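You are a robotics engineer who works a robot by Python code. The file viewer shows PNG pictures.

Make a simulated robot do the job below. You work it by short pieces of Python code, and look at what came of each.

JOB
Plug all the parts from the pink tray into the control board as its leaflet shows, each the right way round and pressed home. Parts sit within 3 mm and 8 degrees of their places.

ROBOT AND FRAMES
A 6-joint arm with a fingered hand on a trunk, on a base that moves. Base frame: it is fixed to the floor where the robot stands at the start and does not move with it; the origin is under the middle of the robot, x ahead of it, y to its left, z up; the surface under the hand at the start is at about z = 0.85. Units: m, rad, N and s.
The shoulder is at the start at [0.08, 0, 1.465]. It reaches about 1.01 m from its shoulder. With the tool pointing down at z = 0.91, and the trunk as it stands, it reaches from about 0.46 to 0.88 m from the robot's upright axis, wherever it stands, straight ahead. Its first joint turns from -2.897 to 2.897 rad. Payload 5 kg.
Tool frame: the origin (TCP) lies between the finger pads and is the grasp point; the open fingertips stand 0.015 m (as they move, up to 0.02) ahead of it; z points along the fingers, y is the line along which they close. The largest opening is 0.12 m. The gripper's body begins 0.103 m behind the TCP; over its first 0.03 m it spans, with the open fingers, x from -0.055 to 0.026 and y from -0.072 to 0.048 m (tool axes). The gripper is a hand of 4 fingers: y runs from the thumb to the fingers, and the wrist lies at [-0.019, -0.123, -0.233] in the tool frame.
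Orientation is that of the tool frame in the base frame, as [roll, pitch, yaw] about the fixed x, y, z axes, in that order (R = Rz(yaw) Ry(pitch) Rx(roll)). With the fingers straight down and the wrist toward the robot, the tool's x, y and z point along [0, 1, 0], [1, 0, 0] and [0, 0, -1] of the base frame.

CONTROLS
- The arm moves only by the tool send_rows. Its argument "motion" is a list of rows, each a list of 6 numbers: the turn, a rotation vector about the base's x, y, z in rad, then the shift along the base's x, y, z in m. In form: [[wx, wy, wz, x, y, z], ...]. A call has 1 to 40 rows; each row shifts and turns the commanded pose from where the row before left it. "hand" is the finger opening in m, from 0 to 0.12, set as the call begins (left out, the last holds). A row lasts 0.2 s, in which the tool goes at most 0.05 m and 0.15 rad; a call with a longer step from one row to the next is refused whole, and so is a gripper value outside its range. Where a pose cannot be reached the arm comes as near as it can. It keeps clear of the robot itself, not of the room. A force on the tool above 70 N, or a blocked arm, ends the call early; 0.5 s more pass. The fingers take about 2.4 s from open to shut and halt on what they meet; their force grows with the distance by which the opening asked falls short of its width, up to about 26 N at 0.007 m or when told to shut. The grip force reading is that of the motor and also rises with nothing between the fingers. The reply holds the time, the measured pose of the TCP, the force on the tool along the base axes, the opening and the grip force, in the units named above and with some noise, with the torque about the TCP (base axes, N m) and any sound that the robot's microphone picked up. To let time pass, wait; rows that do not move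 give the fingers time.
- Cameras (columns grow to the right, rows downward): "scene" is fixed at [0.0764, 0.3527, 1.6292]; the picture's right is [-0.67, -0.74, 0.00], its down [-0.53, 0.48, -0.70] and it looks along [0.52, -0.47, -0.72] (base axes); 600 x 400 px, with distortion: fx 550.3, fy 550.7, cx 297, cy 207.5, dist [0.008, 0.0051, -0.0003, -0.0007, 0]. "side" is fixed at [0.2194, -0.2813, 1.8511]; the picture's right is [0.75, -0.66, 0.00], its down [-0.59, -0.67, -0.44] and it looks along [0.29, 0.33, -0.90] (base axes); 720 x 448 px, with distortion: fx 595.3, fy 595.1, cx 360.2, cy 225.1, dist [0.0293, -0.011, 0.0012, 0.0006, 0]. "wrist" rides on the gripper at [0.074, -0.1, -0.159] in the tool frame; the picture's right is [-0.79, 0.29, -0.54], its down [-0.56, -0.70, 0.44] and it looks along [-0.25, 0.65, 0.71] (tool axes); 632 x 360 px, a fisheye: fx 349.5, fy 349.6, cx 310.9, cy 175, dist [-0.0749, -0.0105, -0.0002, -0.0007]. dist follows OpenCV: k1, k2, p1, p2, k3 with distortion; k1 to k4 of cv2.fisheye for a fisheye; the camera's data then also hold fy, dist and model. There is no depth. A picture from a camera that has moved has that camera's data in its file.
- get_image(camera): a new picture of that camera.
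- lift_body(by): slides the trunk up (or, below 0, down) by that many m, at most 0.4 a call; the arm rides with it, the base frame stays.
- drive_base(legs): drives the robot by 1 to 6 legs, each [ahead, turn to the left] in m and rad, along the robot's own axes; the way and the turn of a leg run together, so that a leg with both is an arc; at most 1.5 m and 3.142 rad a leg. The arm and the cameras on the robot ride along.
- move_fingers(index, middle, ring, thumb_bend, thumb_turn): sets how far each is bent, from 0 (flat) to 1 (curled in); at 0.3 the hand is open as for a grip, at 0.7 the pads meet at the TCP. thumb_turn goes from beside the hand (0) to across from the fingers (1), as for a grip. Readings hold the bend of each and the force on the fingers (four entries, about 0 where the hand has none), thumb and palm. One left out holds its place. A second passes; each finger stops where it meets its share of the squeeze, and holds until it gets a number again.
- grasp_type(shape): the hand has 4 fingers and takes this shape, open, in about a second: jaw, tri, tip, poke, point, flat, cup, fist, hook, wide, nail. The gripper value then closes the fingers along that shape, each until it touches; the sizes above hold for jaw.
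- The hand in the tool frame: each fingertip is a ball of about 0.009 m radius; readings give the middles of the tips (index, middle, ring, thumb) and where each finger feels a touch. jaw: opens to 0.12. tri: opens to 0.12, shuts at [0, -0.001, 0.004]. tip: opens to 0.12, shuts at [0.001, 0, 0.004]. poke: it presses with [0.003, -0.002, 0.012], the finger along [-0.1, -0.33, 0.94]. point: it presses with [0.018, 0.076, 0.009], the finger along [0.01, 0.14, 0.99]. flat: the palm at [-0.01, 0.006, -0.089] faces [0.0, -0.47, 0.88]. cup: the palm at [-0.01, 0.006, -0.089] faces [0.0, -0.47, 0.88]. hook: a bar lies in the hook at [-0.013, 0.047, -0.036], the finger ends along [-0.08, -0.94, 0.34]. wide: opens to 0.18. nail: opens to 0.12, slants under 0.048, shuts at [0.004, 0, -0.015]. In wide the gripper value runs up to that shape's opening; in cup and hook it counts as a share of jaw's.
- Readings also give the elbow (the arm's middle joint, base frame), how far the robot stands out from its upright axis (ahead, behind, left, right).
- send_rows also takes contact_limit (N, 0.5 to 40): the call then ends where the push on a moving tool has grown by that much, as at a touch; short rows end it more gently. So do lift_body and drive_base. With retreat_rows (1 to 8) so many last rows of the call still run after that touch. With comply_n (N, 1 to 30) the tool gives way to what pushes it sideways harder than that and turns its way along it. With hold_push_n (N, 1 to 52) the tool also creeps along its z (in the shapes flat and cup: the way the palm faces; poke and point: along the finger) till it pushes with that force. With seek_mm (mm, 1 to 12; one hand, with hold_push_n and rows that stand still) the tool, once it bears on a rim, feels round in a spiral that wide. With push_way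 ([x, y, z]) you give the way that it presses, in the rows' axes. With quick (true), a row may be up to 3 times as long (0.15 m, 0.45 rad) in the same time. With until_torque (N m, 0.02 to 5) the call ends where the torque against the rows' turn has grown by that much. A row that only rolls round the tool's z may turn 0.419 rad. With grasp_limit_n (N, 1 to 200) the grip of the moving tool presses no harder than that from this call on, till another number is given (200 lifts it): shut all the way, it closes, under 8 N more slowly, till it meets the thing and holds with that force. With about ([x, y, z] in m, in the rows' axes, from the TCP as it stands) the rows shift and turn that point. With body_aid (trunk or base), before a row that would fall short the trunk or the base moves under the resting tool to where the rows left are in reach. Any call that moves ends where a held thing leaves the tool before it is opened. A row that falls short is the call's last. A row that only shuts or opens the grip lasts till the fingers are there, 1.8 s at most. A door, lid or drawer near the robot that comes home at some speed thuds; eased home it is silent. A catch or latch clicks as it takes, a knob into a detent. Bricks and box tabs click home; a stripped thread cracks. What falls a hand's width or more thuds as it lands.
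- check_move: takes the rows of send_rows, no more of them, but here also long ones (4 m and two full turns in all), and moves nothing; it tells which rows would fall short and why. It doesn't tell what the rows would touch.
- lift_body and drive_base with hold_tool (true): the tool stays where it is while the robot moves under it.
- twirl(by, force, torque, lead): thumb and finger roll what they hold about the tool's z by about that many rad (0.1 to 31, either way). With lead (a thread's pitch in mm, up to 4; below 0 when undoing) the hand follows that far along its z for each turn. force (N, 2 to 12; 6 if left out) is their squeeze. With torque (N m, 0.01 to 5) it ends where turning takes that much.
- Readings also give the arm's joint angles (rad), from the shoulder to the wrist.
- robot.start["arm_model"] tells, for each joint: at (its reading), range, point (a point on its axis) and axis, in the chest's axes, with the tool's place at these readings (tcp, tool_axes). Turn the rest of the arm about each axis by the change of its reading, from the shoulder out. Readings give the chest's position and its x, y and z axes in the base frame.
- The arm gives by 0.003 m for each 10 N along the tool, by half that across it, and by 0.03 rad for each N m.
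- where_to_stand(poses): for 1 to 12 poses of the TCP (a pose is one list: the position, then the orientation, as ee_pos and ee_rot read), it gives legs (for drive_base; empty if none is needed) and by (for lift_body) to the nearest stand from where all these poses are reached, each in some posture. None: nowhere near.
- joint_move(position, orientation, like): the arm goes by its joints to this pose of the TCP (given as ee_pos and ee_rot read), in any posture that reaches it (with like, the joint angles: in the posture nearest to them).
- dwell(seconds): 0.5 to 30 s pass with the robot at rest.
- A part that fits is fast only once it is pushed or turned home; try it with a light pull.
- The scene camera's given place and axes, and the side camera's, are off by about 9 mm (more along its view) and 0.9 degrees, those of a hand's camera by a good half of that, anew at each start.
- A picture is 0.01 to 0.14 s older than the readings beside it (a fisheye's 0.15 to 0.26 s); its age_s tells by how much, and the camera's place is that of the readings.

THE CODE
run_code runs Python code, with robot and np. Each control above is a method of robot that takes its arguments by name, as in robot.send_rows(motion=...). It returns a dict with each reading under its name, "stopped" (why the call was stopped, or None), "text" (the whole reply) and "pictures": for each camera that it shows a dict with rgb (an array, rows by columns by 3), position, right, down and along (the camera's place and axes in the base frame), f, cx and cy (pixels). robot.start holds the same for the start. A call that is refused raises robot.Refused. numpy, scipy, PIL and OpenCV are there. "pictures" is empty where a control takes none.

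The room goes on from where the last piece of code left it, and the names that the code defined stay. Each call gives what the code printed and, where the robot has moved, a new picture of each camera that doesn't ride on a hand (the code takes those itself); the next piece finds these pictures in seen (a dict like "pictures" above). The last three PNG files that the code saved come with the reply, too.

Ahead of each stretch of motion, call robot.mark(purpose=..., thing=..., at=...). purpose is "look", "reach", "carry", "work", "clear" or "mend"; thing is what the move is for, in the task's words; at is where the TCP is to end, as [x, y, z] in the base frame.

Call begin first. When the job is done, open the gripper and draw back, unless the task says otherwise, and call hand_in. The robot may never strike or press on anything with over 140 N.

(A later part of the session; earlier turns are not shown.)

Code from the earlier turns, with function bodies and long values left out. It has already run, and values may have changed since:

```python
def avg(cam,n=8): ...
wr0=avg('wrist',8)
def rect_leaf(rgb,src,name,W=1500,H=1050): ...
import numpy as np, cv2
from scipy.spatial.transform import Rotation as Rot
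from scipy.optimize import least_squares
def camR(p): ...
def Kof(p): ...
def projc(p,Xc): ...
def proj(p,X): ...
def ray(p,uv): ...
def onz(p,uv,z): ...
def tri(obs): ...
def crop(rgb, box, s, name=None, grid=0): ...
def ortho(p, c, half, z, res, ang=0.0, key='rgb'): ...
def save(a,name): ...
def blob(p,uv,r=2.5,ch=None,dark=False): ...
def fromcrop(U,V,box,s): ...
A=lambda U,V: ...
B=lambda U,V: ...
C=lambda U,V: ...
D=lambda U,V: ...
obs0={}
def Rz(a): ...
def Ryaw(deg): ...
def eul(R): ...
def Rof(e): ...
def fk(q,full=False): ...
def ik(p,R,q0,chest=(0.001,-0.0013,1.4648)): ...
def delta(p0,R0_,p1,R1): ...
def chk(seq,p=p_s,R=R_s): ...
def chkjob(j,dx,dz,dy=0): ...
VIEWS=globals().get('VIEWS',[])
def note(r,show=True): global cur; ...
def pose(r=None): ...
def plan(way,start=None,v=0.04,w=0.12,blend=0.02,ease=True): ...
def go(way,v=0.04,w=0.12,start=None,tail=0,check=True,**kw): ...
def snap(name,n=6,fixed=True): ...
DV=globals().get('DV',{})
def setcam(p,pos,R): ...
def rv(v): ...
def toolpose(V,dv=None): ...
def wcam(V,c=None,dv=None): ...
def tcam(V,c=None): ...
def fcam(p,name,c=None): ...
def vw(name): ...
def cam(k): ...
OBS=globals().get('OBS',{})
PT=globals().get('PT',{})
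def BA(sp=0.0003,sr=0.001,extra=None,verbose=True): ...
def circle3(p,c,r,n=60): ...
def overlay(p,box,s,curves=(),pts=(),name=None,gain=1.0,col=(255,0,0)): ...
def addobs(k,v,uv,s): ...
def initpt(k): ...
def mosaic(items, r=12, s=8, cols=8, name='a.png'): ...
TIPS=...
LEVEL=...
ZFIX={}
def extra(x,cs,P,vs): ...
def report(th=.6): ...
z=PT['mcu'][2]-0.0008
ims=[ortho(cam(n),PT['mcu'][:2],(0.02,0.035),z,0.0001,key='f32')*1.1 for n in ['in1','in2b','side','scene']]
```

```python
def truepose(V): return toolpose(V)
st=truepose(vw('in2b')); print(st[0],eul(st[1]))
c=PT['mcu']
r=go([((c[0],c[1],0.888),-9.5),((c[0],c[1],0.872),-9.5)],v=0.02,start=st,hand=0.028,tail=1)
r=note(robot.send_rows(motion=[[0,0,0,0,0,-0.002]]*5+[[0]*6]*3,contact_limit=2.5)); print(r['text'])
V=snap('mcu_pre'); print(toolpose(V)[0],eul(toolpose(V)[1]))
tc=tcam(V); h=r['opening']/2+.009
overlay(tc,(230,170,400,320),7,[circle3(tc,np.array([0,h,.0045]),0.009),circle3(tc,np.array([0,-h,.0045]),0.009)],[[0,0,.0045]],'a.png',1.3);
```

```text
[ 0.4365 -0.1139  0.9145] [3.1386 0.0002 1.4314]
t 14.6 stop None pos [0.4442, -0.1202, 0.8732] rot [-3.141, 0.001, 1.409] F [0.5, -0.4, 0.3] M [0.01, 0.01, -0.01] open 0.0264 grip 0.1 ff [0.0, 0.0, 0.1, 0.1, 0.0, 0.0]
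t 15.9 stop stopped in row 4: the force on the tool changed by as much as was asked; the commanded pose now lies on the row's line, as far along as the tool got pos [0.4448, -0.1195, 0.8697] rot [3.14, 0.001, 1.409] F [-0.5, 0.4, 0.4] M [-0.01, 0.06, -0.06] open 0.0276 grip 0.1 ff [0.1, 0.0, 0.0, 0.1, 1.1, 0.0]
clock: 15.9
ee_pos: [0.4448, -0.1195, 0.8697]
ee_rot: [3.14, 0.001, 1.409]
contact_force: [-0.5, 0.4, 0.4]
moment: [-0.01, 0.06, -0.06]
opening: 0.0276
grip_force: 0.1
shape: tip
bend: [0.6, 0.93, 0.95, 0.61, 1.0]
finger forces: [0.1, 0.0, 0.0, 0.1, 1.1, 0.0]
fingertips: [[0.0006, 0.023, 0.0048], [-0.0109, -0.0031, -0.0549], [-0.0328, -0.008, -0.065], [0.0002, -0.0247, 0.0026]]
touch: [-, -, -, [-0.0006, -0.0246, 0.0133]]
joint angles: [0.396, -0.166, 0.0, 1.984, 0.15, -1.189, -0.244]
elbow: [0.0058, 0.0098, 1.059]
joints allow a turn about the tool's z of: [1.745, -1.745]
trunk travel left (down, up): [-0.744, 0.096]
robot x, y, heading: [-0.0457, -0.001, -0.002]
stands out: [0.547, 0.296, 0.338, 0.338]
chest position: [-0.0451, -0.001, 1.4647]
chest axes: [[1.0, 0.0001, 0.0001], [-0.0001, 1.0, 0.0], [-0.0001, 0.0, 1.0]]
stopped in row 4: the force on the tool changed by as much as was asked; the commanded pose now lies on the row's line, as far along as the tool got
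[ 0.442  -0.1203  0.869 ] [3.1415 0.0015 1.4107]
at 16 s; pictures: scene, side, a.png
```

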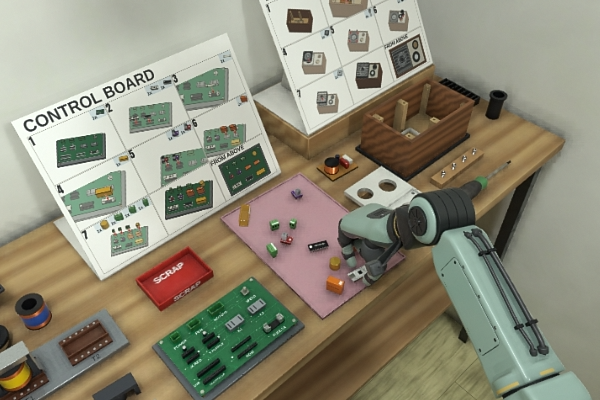

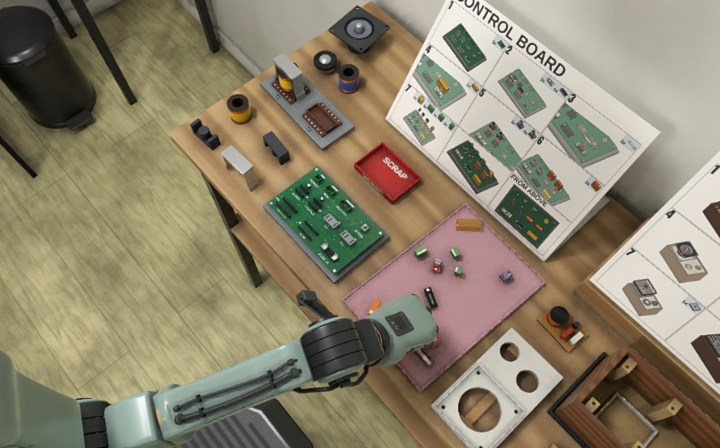

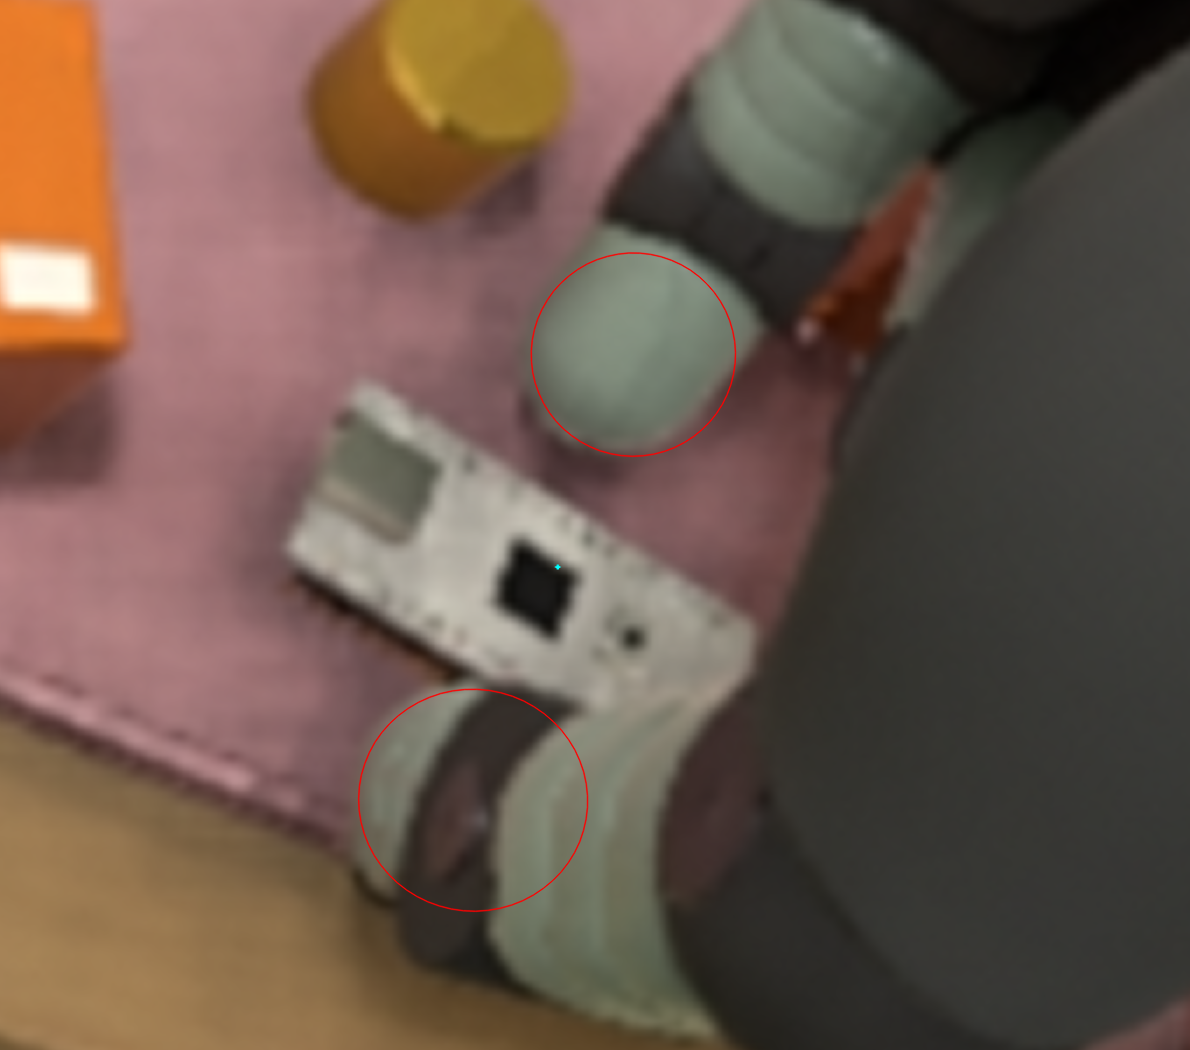

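```python
lib5=r'''
PATCH=globals().get('PATCH',{})
def ppatch(p,X,u,v,hu,hv,res):
    a=np.arange(-hu,hu+res/2,res); b=np.arange(-hv,hv+res/2,res); A_,B_=np.meshgrid(a,b)
    uv=proj(p,X+A_[...,None]*u+B_[...,None]*v).astype(np.float32); H,W=p['f32'].shape[:2]
    ok=(uv[...,0].min()>1 and uv[...,1].min()>1 and uv[...,0].max()<W-2 and uv[...,1].max()<H-2)
    return cv2.remap(p['f32'],uv[...,0],uv[...,1],cv2.INTER_CUBIC,borderMode=cv2.BORDER_REPLICATE),ok
def gray(a): return np.ascontiguousarray(a.mean(2)*0.5+a.min(2)*0.5)
def track(k,v,m=0.003,X=None):
    d=PATCH[k]; X=PT[k] if X is None else X; res=d['res']; p=cam(v) if isinstance(v,str) else v
    if np.dot(X-p['position'],p['along'])<0.05: return None,0
    rp=cam(d['ref']); n=np.cross(d['u'],d['v']); dr=ray(rp,OBS[k][d['ref']][0])[0]; Xr=rp['position']+dr*np.dot(PT[k]-rp['position'],n)/np.dot(dr,n)
    T,_=ppatch(rp,Xr,d['u'],d['v'],d['hu'],d['hv'],res); mm=int(round(m/res))
    _,ok=ppatch(p,X,d['u'],d['v'],d['hu'],d['hv'],res*4)
    if not ok: return None,0
    I,_=ppatch(p,X,d['u'],d['v'],d['hu']+mm*res,d['hv']+mm*res,res)
    gs=lambda q: np.linalg.norm(X-q['position'])/q['f']*(1.0 if q['model']=='fisheye' else 0.7)
    a,b=gs(rp),gs(p); sT=np.sqrt(max(b*b-a*a,0)+(0.3*a)**2)/res*.8; sI=np.sqrt(max(a*a-b*b,0)+(0.3*a)**2)/res*.8
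    T=cv2.GaussianBlur(gray(T),(0,0),sT); I=cv2.GaussianBlur(gray(I),(0,0),sI)
    Cc=cv2.matchTemplate(I,T,cv2.TM_CCOEFF_NORMED); j,i=np.unravel_index(Cc.argmax(),Cc.shape)
    if not(0<i<Cc.shape[1]-1 and 0<j<Cc.shape[0]-1): return None,0
    q=lambda l,c,r:(l-r)/(2*(l-2*c+r)-1e-12)
    du=(i+q(*Cc[j,i-1:i+2])-(Cc.shape[1]-1)/2)*res; dv=(j+q(*Cc[j-1:j+2,i])-(Cc.shape[0]-1)/2)*res
    return proj(p,X+du*d['u']+dv*d['v']),float(Cc[j,i])
def newpatch(k,X,ref,hu,hv,u=(0,-1,0),v=(-1,0,0),res=0.0002):
    PT[k]=np.array(X,float); PATCH[k]=dict(ref=ref,u=np.array(u,float),v=np.array(v,float),hu=hu,hv=hv,res=res); OBS[k]={ref:(proj(cam(ref),PT[k]),.2)}
def trackall(views,keys=None,m=0.003,th=0.85):
    for v in views:
        n=0
        for k in (keys or PATCH):
            if v==PATCH[k]['ref']: continue
            uv,c=track(k,v,m)
            if c>th: addobs(k,v,uv,.22 if c>.95 else .35); n+=1
            else: OBS[k].pop(v,None)
        print(v,n,end='; ')
    print()
'''
open('lib5.py','w').write(lib5); exec(lib5)
DV['mcu_pre']=DV['in2b'].copy()
save(np.vstack([ortho(cam('in2b'),(0.497,0.124),(0.07,0.105),0.868,0.0002,key='f32'),ortho(cam('mcu_pre'),(0.497,0.124),(0.07,0.105),0.868,0.0002,key='f32')])*1.3,'a.png')
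crop(V['wrist']['rgb'],(0,0,632,360),2.4,'b.png');
```

```text
at 16 s; pictures: a.png, b.png
```

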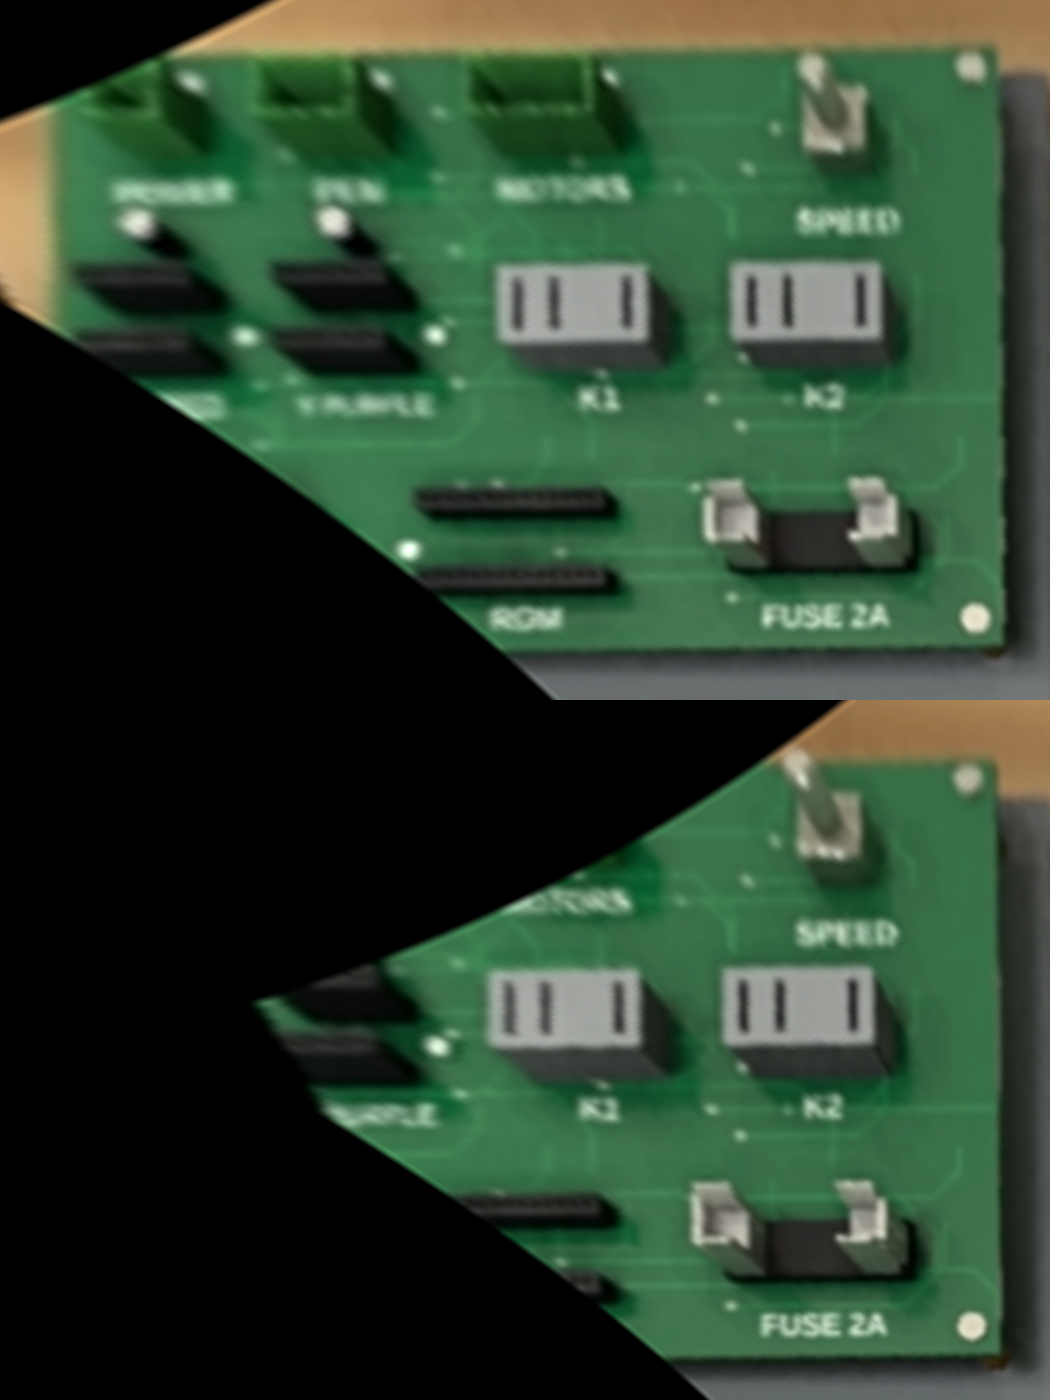

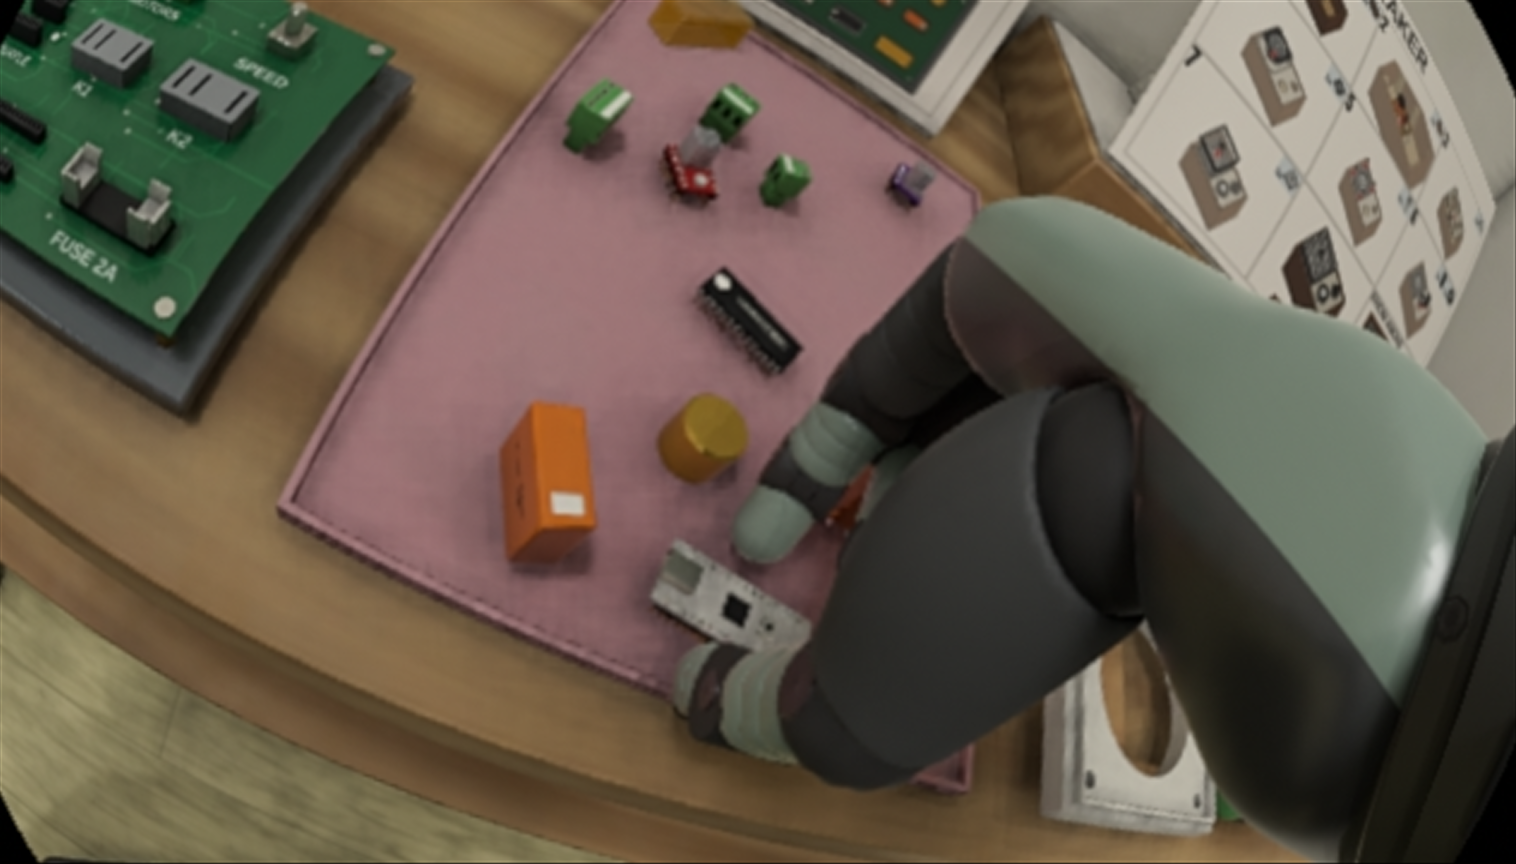

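```python
def o2w(U,V,c,half,res,z): return np.array([c[0]+half[0]-V*res,c[1]+half[1]-U*res,z])
ob=lambda U,V,z=0.868:o2w(U,V,(0.497,0.124),(0.07,0.105),0.0002,z)
for k,(U,Vv,hu,hv) in {'SPEED':(848,221,.012,.0045),'MOTORS':(564,190,.015,.004),'K1':(600,399,.007,.004),'K2':(825,398,.007,.004),'PURPLE':(365,405,.015,.004),'ROMt':(526,619,.009,.0035),'FUSEt':(825,616,.014,.004),'dotY':(436,335,.003,.003),'FAN':(350,190,.008,.003),'POWER':(175,191,.013,.003)}.items():
    newpatch(k,ob(U,Vv),'in2b',hu,hv)
zs=0.8735
for k,uv in {'K1top':(150,130),'K2top':(240,180)}.items():
    pass
a=ob(572,302); X=onz(cam('in2b'),proj(cam('in2b'),a),0.874); newpatch('K1top',X,'in2b',.0135,.0065)
a=ob(806,300); X=onz(cam('in2b'),proj(cam('in2b'),a),0.874); newpatch('K2top',X,'in2b',.0135,.0065)
trackall(['scene','side','in1','mcu_pre'],m=.004,th=.75)
for k,(uv,rr) in {'sFR':((376,50),3.5),'sNR':((165,307),6),'romdot':((723,283),5.5),'reddot':((703,179),3.5),'rel1':((567,503),8.5),'mcu':((737,609),8),'h3':((1090,779),3),'h4':((1197,801),2.5)}.items():
    addobs(k,'mcu_pre',blob(V['wrist'],np.array(uv)/2.4,rr,dark=k in('mcu','h3','h4')),.3)
TIPS+= [('mcu_pre',1,np.array((630,350))/7+(230,170)),('mcu_pre',-1,np.array((470,798))/7+(230,170))]
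LEVEL.append((['SPEED','MOTORS','K1','K2','PURPLE','ROMt','FUSEt','dotY','dotROM','FAN','POWER'],.0001)); LEVEL.append((['K1top','K2top'],.0002))
extra.pts=[k for g,s in LEVEL for k in g]
BA(sp=.001,sr=.003,extra=extra); report(.7)
for W in VIEWS:
    if W['name'] in DV:
        P,R=toolpose(W); Pe,Re=pose(W['r']); print(W['name'],'BA-ee',np.round((P-Pe)*1000,1),np.round(Rot.from_matrix(R@Re.T).as_rotvec()*1000,1))
```

```text
scene 12; side 12; in1 11; mcu_pre 7; 
scene [-0.  -1.3  1.3 -3.5  3.7  3.3] sd [2.8 3.  3.  3.  3.  3.2]
side [-5.7  1.9 -1.5  2.9 -1.3 -4.7] sd [3.3 3.7 2.9 3.6 3.4 3. ]
wrist [ 2.9  9.2 -2.8 -2.2  1.   0.7] sd [2.6 2.2 2.9 0.9 1.1 1.8]
  scene 32 rms 0.17 
  side 31 rms 0.11 
  in1 25 rms 0.20 [-1.28 -2.84  6.97 -0.61 -0.45  0.58]
  in2b 24 rms 0.26 [ 1.68  2.46 -2.65  0.01  0.53 -0.71]
  mcu_pre 15 rms 0.05 [ 2.35  0.79 -2.4   1.13 -0.45  0.2 ]
  start 11 rms 0.26 [ 1.13  0.11 -0.5  -0.49  0.31 -0.02]
extra [ 0.1  0.2 -0.1  0.5 -0.1 -0.5 -0.1 -0.4  0.2  0.3  0.2  0.1 -0.1  0.   0.   0.  -0.2  0.1  0.2 -0.1 -0.   0.2 -0.2  0.  -0.   0.  -0.1  0.1  0.1 -0.1 -0.1
  0.  -0.1  0.   0.   0.1  0.  -0.1 -0.  -0.   0. ]
sFL [0.5516 0.2151 0.8684] {}
sFR [0.5527 0.0349 0.8684] {}
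sNR [0.4429 0.0341 0.8684] {}
sNL [0.4416 0.2143 0.8684] {}
capX [0.5168 0.1946 0.8747] {}
capY [0.5169 0.1566 0.8747] {}
dotROM [0.457  0.1478 0.8676] {}
romdot [ 0.5449 -0.0975  0.8582] {}
reddot [ 0.5819 -0.0797  0.8606] {}
rel1 [ 0.4393 -0.0683  0.8807] {}
rel2 [ 0.4863 -0.1717  0.8807] {}
mcu [ 0.4425 -0.1215  0.8603] {}
tFL [ 0.7209 -0.0218  0.8501] {'in2b': [-1.6, 0.1], 'start': [-0.0, -0.9]}
tFR [ 0.7142 -0.2234  0.8503] {'scene': [-0.1, 0.9], 'in1': [0.9, 0.4]}
tNR [ 0.4167 -0.215   0.8505] {}
tNL [ 0.4221 -0.0115  0.8502] {}
h1 [ 0.5037 -0.2557  0.8695] {}
h2 [ 0.5043 -0.3367  0.8697] {}
h3 [ 0.4225 -0.2564  0.8695] {}
h4 [ 0.423  -0.3376  0.8696] {}
SPEED [0.5226 0.0597 0.8676] {}
MOTORS [0.5289 0.1165 0.8676] {}
K1 [0.4871 0.1094 0.8676] {}
K2 [0.4873 0.0643 0.8676] {}
PURPLE [0.4861 0.1566 0.8676] {}
ROMt [0.4431 0.1242 0.8676] {}
FUSEt [0.4437 0.0644 0.8676] {}
dotY [0.4999 0.1423 0.8676] {}
FAN [0.5291 0.1594 0.8676] {}
POWER [0.529  0.1945 0.8676] {}
K1top [0.5005 0.1095 0.8755] {}
K2top [0.5008 0.0644 0.8755] {}
start BA-ee [-0.5  0.3 -0. ] [ 1.1  0.1 -0.5]
back BA-ee [-1.7  0.  -2.2] [3.  0.1 1.9]
in1 BA-ee [-1.  -0.5  0.5] [-1.2 -3.9  9.8]
in2 BA-ee [-2.6  0.4 -1. ] [-0.5  0.9  0.5]
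in2b BA-ee [-1.6  0.3 -1.1] [1.2 3.2 0.8]
mcu_pre BA-ee [-1.7 -1.2 -0.5] [ 2.1  2.3 -0.7]
at 16 s; pictures: none, as the robot has not moved
```

```python
ZFIX={'tNL':(0.8532,0.001)}
BA(sp=.001,sr=.003,extra=extra)
for k in ['mcu','romdot','tNL','tNR','K1','sNL','sNR','sFR','sFL']: print(k,PT[k])
P,R=toolpose(V); print(P, 'mcu in tool',R.T@(PT['mcu']-P))
ims=[]
for n,box in [('in1',(355,180,435,240)),('in2b',(330,225,410,285)),('mcu_pre',(325,240,405,300))]:
    W=vw(n); P,R=toolpose(W); h=W['r']['opening']/2+.009; f=np.array([[0,h,.0045],[0,-h,.0045]])@R.T+P; c=cam(n+'.scene')
    ims.append(overlay(c,box,8,[circle3(c,f[0],0.009),circle3(c,f[1],0.01)],gain=1.2))
W=vw('mcu_pre'); c=cam('mcu_pre.side'); ims.append(overlay(c,(360,300,440,360),8,[circle3(c,f[0],0.009),circle3(c,f[1],0.01)],gain=1.2))
save(np.vstack([np.hstack(ims[:2]),np.hstack(ims[2:])]),'b.png')
```

```text
scene [ 0.  -1.4  1.  -3.7  3.6  4. ] sd [2.8 3.  3.  3.  3.  3.2]
side [-5.4  2.1 -1.7  2.5 -0.5 -4.3] sd [3.3 3.7 2.9 3.6 3.3 3. ]
wrist [ 2.8  9.4 -2.6 -1.6  0.2 -0.7] sd [2.6 2.2 2.9 0.8 0.9 1.3]
  scene 32 rms 0.16 
  side 31 rms 0.11 
  in1 25 rms 0.21 [-1.39 -2.91  6.92 -0.59 -0.45  0.61]
  in2b 24 rms 0.25 [ 1.62  2.35 -2.71  0.01  0.38 -0.52]
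  mcu_pre 15 rms 0.05 [ 2.34  0.7  -2.45  1.1  -0.6   0.46]
  start 11 rms 0.26 [ 1.39  0.22 -0.36 -0.47  0.6  -0.08]
extra [-0.   0.4 -0.2  0.8 -0.1 -0.7 -0.1 -0.6  0.1  0.5  0.2 -0.  -0.1  0.   0.   0.1 -0.3  0.   0.1  0.1 -0.   0.2 -0.2 -0.  -0.   0.  -0.1  0.1  0.1 -0.1 -0.1
  0.  -0.1  0.   0.   0.1  0.  -0.1 -0.  -0.   0.  -0.4]
mcu [ 0.4416 -0.1207  0.8623]
romdot [ 0.5439 -0.0968  0.8602]
tNL [ 0.4212 -0.011   0.8528]
tNR [ 0.4158 -0.2141  0.8528]
K1 [0.4862 0.1098 0.8696]
sNL [0.4408 0.2145 0.8705]
sNR [0.4421 0.0346 0.8705]
sFR [0.5517 0.0353 0.8705]
sFL [0.5506 0.2153 0.8705]
[ 0.4431 -0.1209  0.8694] mcu in tool [-0.0001 -0.0015  0.0071]
at 16 s; pictures: b.png
```

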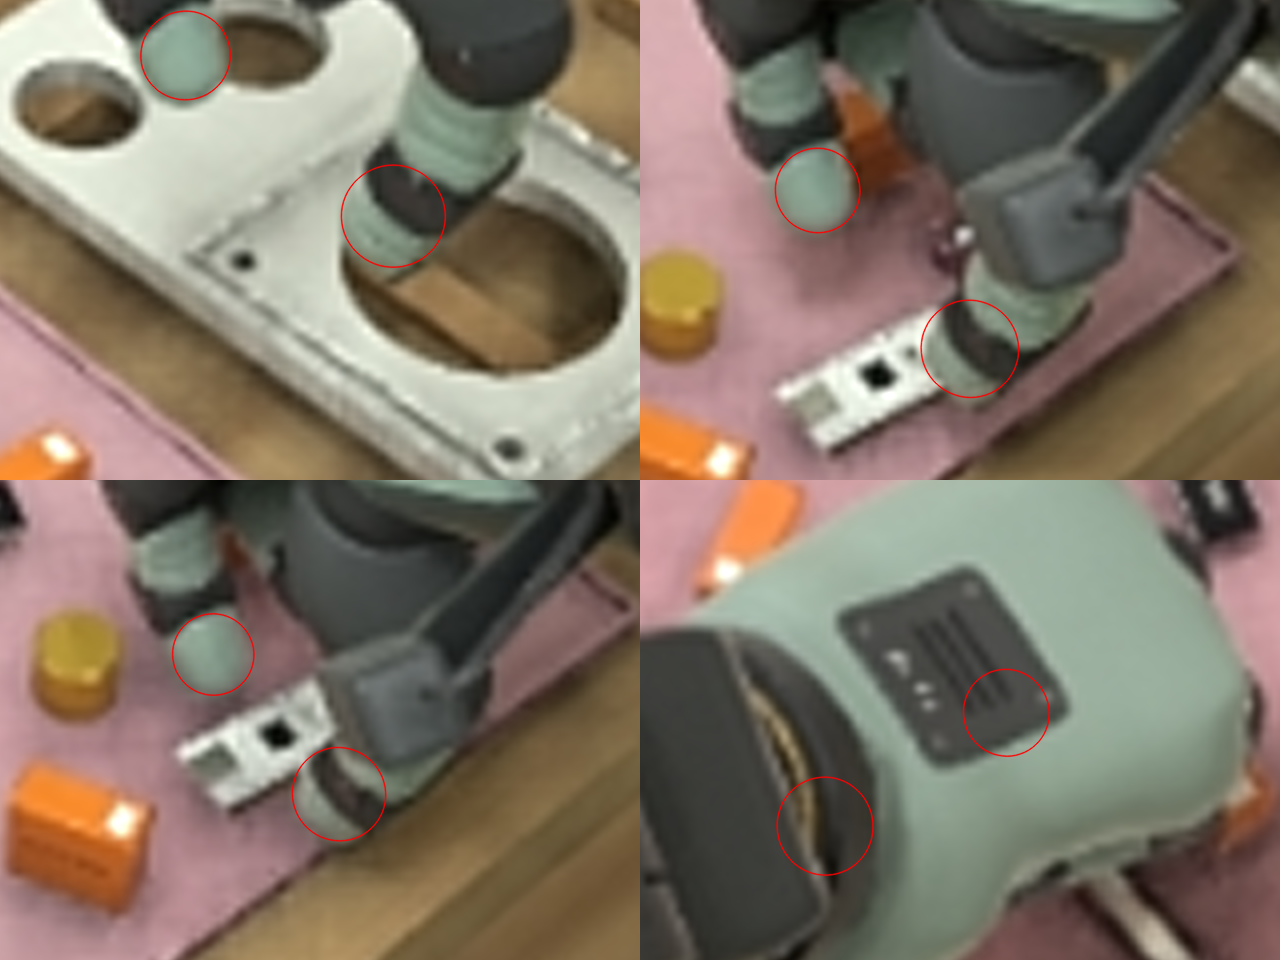

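```python
r=note(robot.send_rows(motion=[[0,0,0,-0.0007,0,0],[0]*6,[0]*6,[0]*6],hand=0.0,grasp_limit_n=12)); print(r['text'])
V=snap('mcu_grip')
tc=tcam(V); h=r['opening']/2+.009
overlay(tc,(230,170,400,320),7,[circle3(tc,np.array([0,h,.0045]),0.009),circle3(tc,np.array([0,-h,.0045]),0.009)],[[0,0,.0045]],'a.png',1.3);
```

```text
t 18.1 stop None pos [0.443, -0.1207, 0.8708] rot [3.14, 0.001, 1.409] F [-0.8, 0.0, 2.5] M [0.04, 0.04, -0.01] open 0.0121 grip 11.9 ff [9.1, 0.0, 0.0, 0.0, 10.8, 0.0]
clock: 18.1
ee_pos: [0.443, -0.1207, 0.8708]
ee_rot: [3.14, 0.001, 1.409]
contact_force: [-0.8, 0.0, 2.5]
mean force: [-1.32, 0.12, 2.08]
moment: [0.04, 0.04, -0.01]
opening: 0.0121
grip_force: 11.9
shape: tip
bend: [0.7, 1.0, 1.0, 0.62, 1.0]
finger forces: [9.1, 0.0, 0.0, 0.0, 10.8, 0.0]
fingertips: [[0.0029, 0.0075, 0.0044], [-0.0109, -0.0046, -0.0683], [-0.0336, -0.0072, -0.0756], [0.0, -0.0229, 0.0036]]
touch: [[0.002, 0.0018, 0.0062], -, -, [-0.0003, -0.0173, 0.0076]]
joint angles: [0.4, -0.169, 0.0, 1.99, 0.152, -1.192, -0.244]
elbow: [0.0063, 0.0146, 1.0537]
joints allow a turn about the tool's z of: [1.745, -1.745]
trunk travel left (down, up): [-0.744, 0.096]
robot x, y, heading: [-0.0458, -0.001, -0.002]
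stands out: [0.54, 0.296, 0.338, 0.338]
chest position: [-0.0469, 0.0008, 1.4645]
chest axes: [[1.0, 0.0001, 0.0003], [-0.0001, 1.0, -0.0001], [-0.0003, 0.0001, 1.0]]
at 18 s; pictures: scene, side, a.png
```

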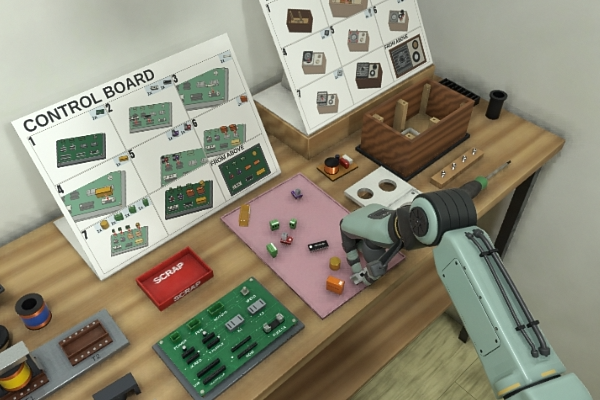

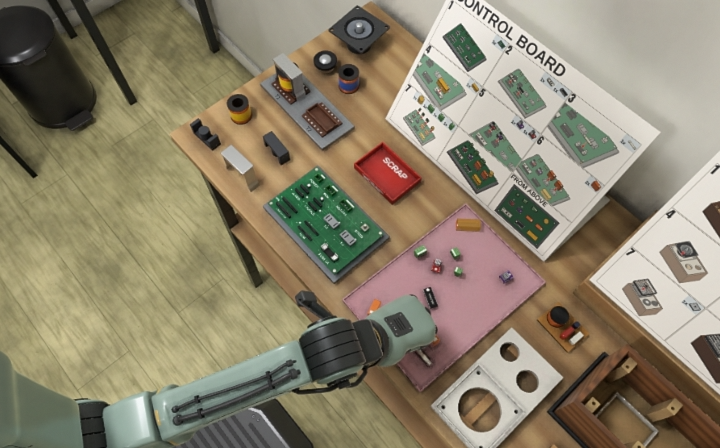

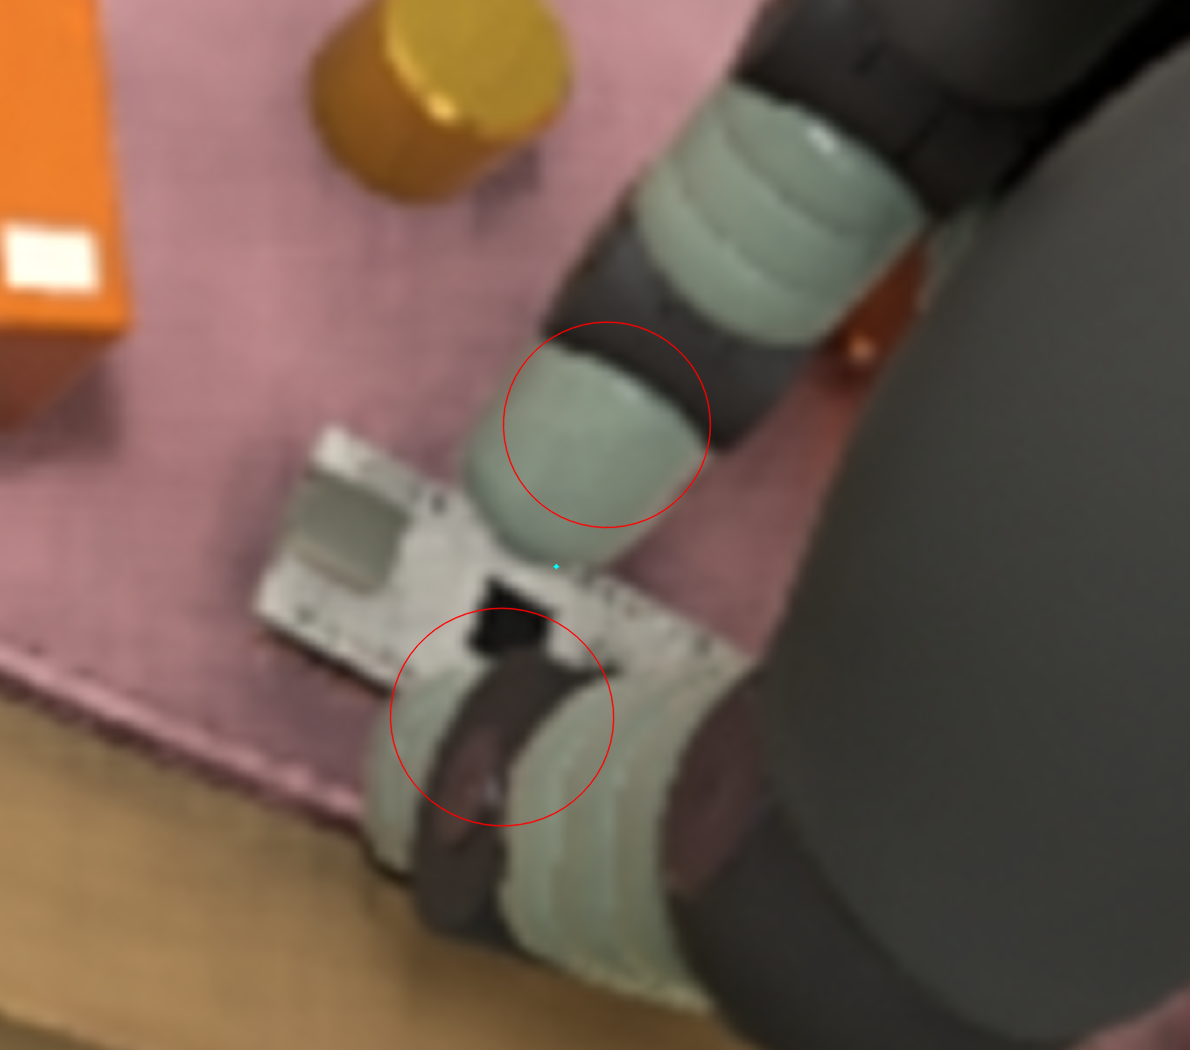

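```python
robot.mark(purpose='carry',thing='controller module',at=[0.457,0.192,0.89])
r=note(robot.send_rows(motion=[[0,0,0,0,0,0.003],[0,0,0,0,0,0.006],[0,0,0,0,0,0.01],[0,0,0,0,0,0.016],[0,0,0,0,0,0.014],[0,0,0,0,0,0.008]]+[[0]*6]*3)); print(r['text'])
V=snap('mcu_up')
tc=tcam(V)
overlay(tc,(230,170,400,320),7,[],[[0,0,.0045]],'a.png',1.3);
crop(V['scene']['f32'],(315,205,415,295),9,'b.png');
```

```text
t 19.4 stop stopped in row 5: the held thing left the tool; the commanded pose is now the measured one pos [0.4423, -0.1207, 0.8895] rot [3.14, 0.001, 1.409] F [0.3, 0.5, 0.3] M [0.03, -0.01, 0.0] open 0.0001 grip 0.0 ff [0.1, 0.0, 0.0, 0.0, 0.0, 0.0]
clock: 19.4
ee_pos: [0.4423, -0.1207, 0.8895]
ee_rot: [3.14, 0.001, 1.409]
contact_force: [0.3, 0.5, 0.3]
moment: [0.03, -0.01, 0.0]
opening: 0.0001
grip_force: 0.0
shape: tip
bend: [0.7, 0.93, 0.95, 0.69, 1.0]
finger forces: [0.1, 0.0, 0.0, 0.0, 0.0, 0.0]
fingertips: [[0.0026, 0.0062, 0.0048], [-0.0111, -0.0051, -0.0567], [-0.0331, -0.0086, -0.066], [0.0005, -0.013, 0.0035]]
joint angles: [0.401, -0.161, 0.0, 2.039, 0.15, -1.248, -0.239]
elbow: [0.0083, 0.0113, 1.0549]
joints allow a turn about the tool's z of: [1.745, -1.571]
trunk travel left (down, up): [-0.744, 0.096]
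robot x, y, heading: [-0.0457, -0.001, -0.002]
stands out: [0.542, 0.296, 0.338, 0.338]
chest position: [-0.0468, 0.0001, 1.4652]
chest axes: [[1.0, 0.0001, -0.0002], [-0.0001, 1.0, 0.0001], [0.0002, -0.0001, 1.0]]
stopped in row 5: the held thing left the tool; the commanded pose is now the measured one
at 19 s; pictures: scene, side, a.png, b.png
```

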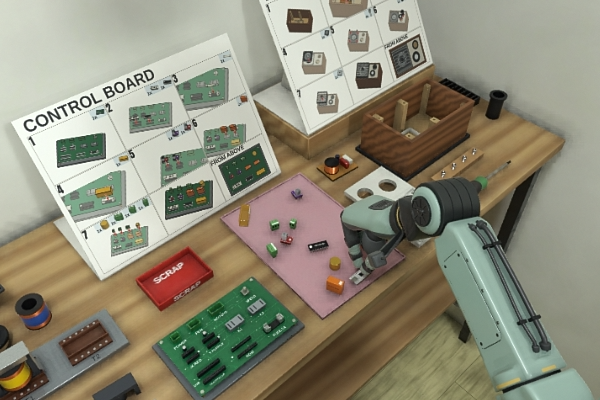

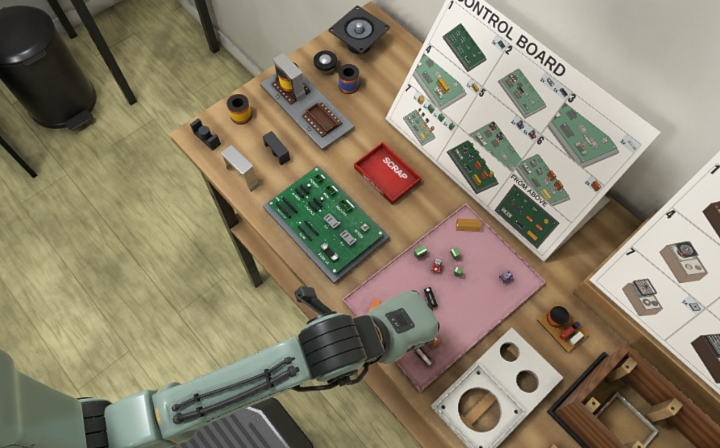

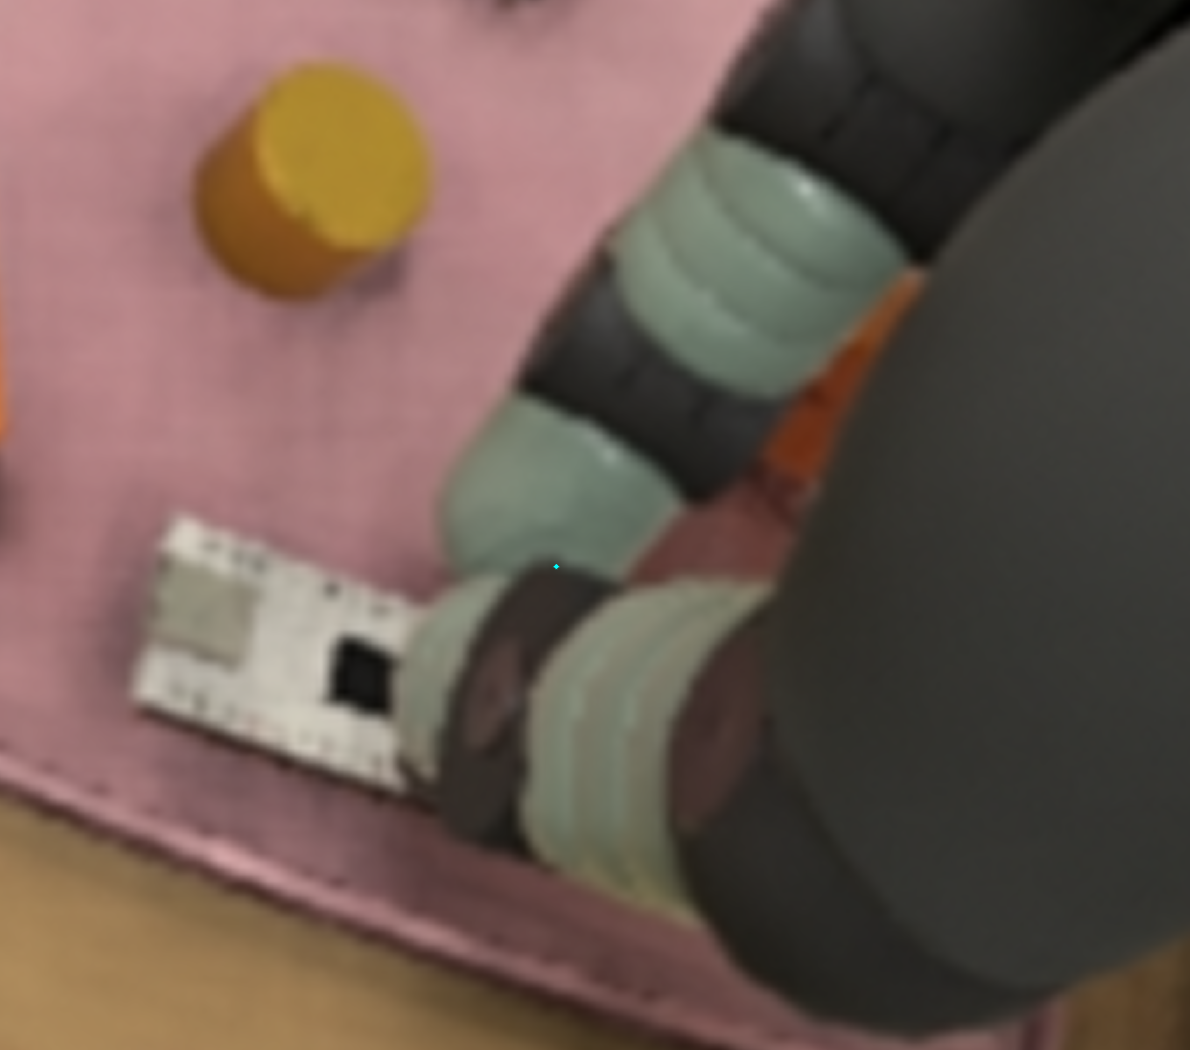

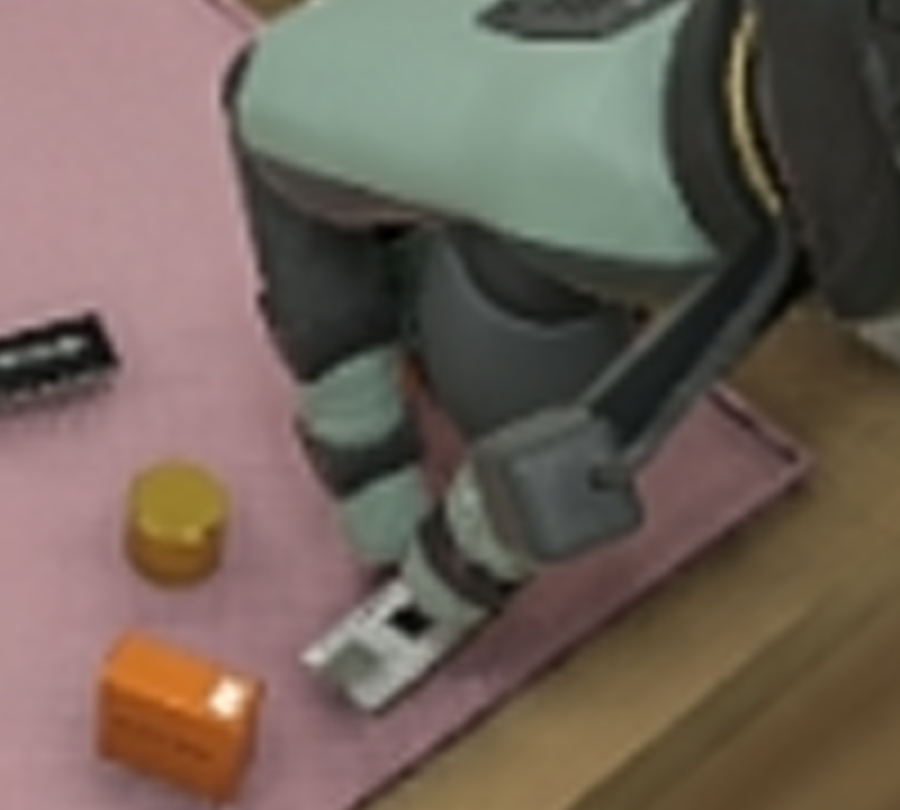

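```python
lib6=r'''
def locate(V,m=0.004,th=0.85,sp=.001,sr=.003,more=(),verbose=True):
    # refine this wrist view's pose against the mapped marks
    n=V['name']; Pe,Re=pose(V['r']); P0,R0_=toolpose(V,np.zeros(6))
    DV[n]=np.r_[Rot.from_matrix(Re@R0_.T).as_rotvec()+EEB[:3],Pe-P0+EEB[3:]]; d0=DV[n].copy()
    for it,mm in enumerate((m,0.0015)):
        ob=list(more)
        for k in PATCH:
            if k in DEAD: continue
            uv,c=track(k,wcam(V),mm)
            if c>th: ob.append((k,uv,.22 if c>.95 else .35))
        for k,(rad,dark) in BLOBS.items():
            if k in DEAD: continue
            p=wcam(V); u=proj(p,PT[k]); L=np.linalg.norm(PT[k]-p['position']); rr=rad/L*350+1.2
            if np.dot(PT[k]-p['position'],p['along'])>.05 and rr+6<u[0]<632-rr-6 and rr+6<u[1]<360-rr-6 and not HANDMASK[int(u[1]),int(u[0])]:
                try:
                    u2=blob(p,u,rr,dark=dark)
                    if np.linalg.norm(u2-u)<(mm/L*350): ob.append((k,u2,.3))
                except Exception: pass
        if not ob: print('no marks'); return
        X=np.array([PT[o[0]] for o in ob]); U=np.array([o[1] for o in ob]); Sg=np.array([o[2] for o in ob])[:,None]
        f=lambda d: np.r_[((proj(wcam(V,None,d),X)-U)/Sg).ravel(),(d-d0)/np.array([sr]*3+[sp]*3)]
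        s=least_squares(f,DV[n],loss='soft_l1',x_scale=1e-3); DV[n]=s.x
    e=proj(wcam(V),X)-U; good=np.abs(e).max(1)<1.0
    V['ob']=[o for o,g in zip(ob,good) if g]; P,R=toolpose(V)
    if verbose: print(n,'marks',good.sum(),'/',len(ob),'rms %.2f'%np.sqrt((e[good]**2).mean()),'pos',P,'yaw %.2f'%yawof(R),'| vis-ee',np.round((P-Pe)*1000,1),np.round(Rot.from_matrix(R@Re.T).as_rotvec()*1000,1),'| vis-cam',np.round(DV[n]*1000,1))
    return P,R
def yawof(R): return np.degrees(np.arctan2(R[1,1],R[0,1]))
def commit(V):
    for k,uv,s in V['ob']:
        if not(k in PATCH and PATCH[k]['ref']==V['name']): addobs(k,V['name'],uv,s)
def rect(c,ang,L,W,z=None):
    # L along the part's long axis (ang=0: along y), W across
    a=np.radians(ang); ex=np.array([np.cos(a),np.sin(a),0]); ey=np.array([-np.sin(a),np.cos(a),0]); c=np.array([c[0],c[1],c[2] if z is None else z])
    K=[c+sx*W/2*ex+sy*L/2*ey for sx,sy in[(1,1),(1,-1),(-1,-1),(-1,1),(1,1)]]
    return np.concatenate([np.linspace(K[i],K[i+1],6) for i in range(4)])
def top(p,c,z,half=(0.02,0.032),res=0.00008,ang=0.,gain=1.2,rects=(),grid=True):
    o=np.ascontiguousarray(np.clip(ortho(p,c,half,z,res,np.radians(ang),'f32')*gain,0,255).astype(np.uint8)); H,W=o.shape[:2]
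    if grid:
        for i in range(-20,21):
            for j in range(-20,21): 
                q=(int(round(W/2+i*.005/res)),int(round(H/2+j*.005/res))); cv2.circle(o,q,3 if i==j==0 else 1,(0,255,255),-1)
    for (L,Wd,*off) in rects:
        off=off or (0,0); cv2.rectangle(o,(int(round(W/2-(L/2+off[1])/res)),int(round(H/2-(Wd/2+off[0])/res))),(int(round(W/2+(L/2-off[1])/res)),int(round(H/2+(Wd/2-off[0])/res))),(255,0,0),1)
    return o
'''
open('lib6.py','w').write(lib6); exec(lib6)
EEB=np.array([1.5,2.0,0,-1.5,0,-0.5])*1e-3; DEAD={'mcu'}
BLOBS={'sFL':(.0027,False),'sFR':(.0027,False),'sNL':(.0027,False),'sNR':(.0027,False),'romdot':(.0028,False),'reddot':(.0022,False),'rel1':(.0038,False),'dotROM':(.0017,False)}
HANDMASK=np.zeros((360,632),np.uint8); cv2.fillPoly(HANDMASK,[np.array([(400,75),(632,75),(632,360),(265,360),(265,250),(290,195),(335,140)])],1)
locate(vw('mcu_grip')); locate(V)
c=(0.437,-0.119)
save(np.vstack([top(cam('mcu_up'),c,0.8613,rects=[(.0432,.018)],ang=3),top(cam('mcu_up.scene'),c,0.8613,rects=[(.0432,.018)],ang=3,gain=1)]),'a.png')
ims=[top(cam(n),(0.46,-0.176),0.858,half=(0.015,0.028)) for n in ['in1','side','scene','back']]
save(np.vstack([np.hstack(ims[:2]),np.hstack(ims[2:])]),'b.png')
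```

```text
mcu_grip marks 12 / 12 rms 0.06 pos [ 0.4411 -0.1208  0.8701] yaw -9.36 | vis-ee [-1.9 -0.1 -0.7] [ 2.3  1.6 -1.5] | vis-cam [ 1.6  1.2 -2.2 -0.7 -1.   0.8]
mcu_up marks 14 / 14 rms 0.07 pos [ 0.4419 -0.1217  0.8939] yaw -9.30 | vis-ee [-0.4 -1.   4.4] [ 2.1  0.8 -0.5] | vis-cam [ 3.4  1.6 -0.7 -0.2  0.4  4.7]
at 19 s; pictures: a.png, b.png
```

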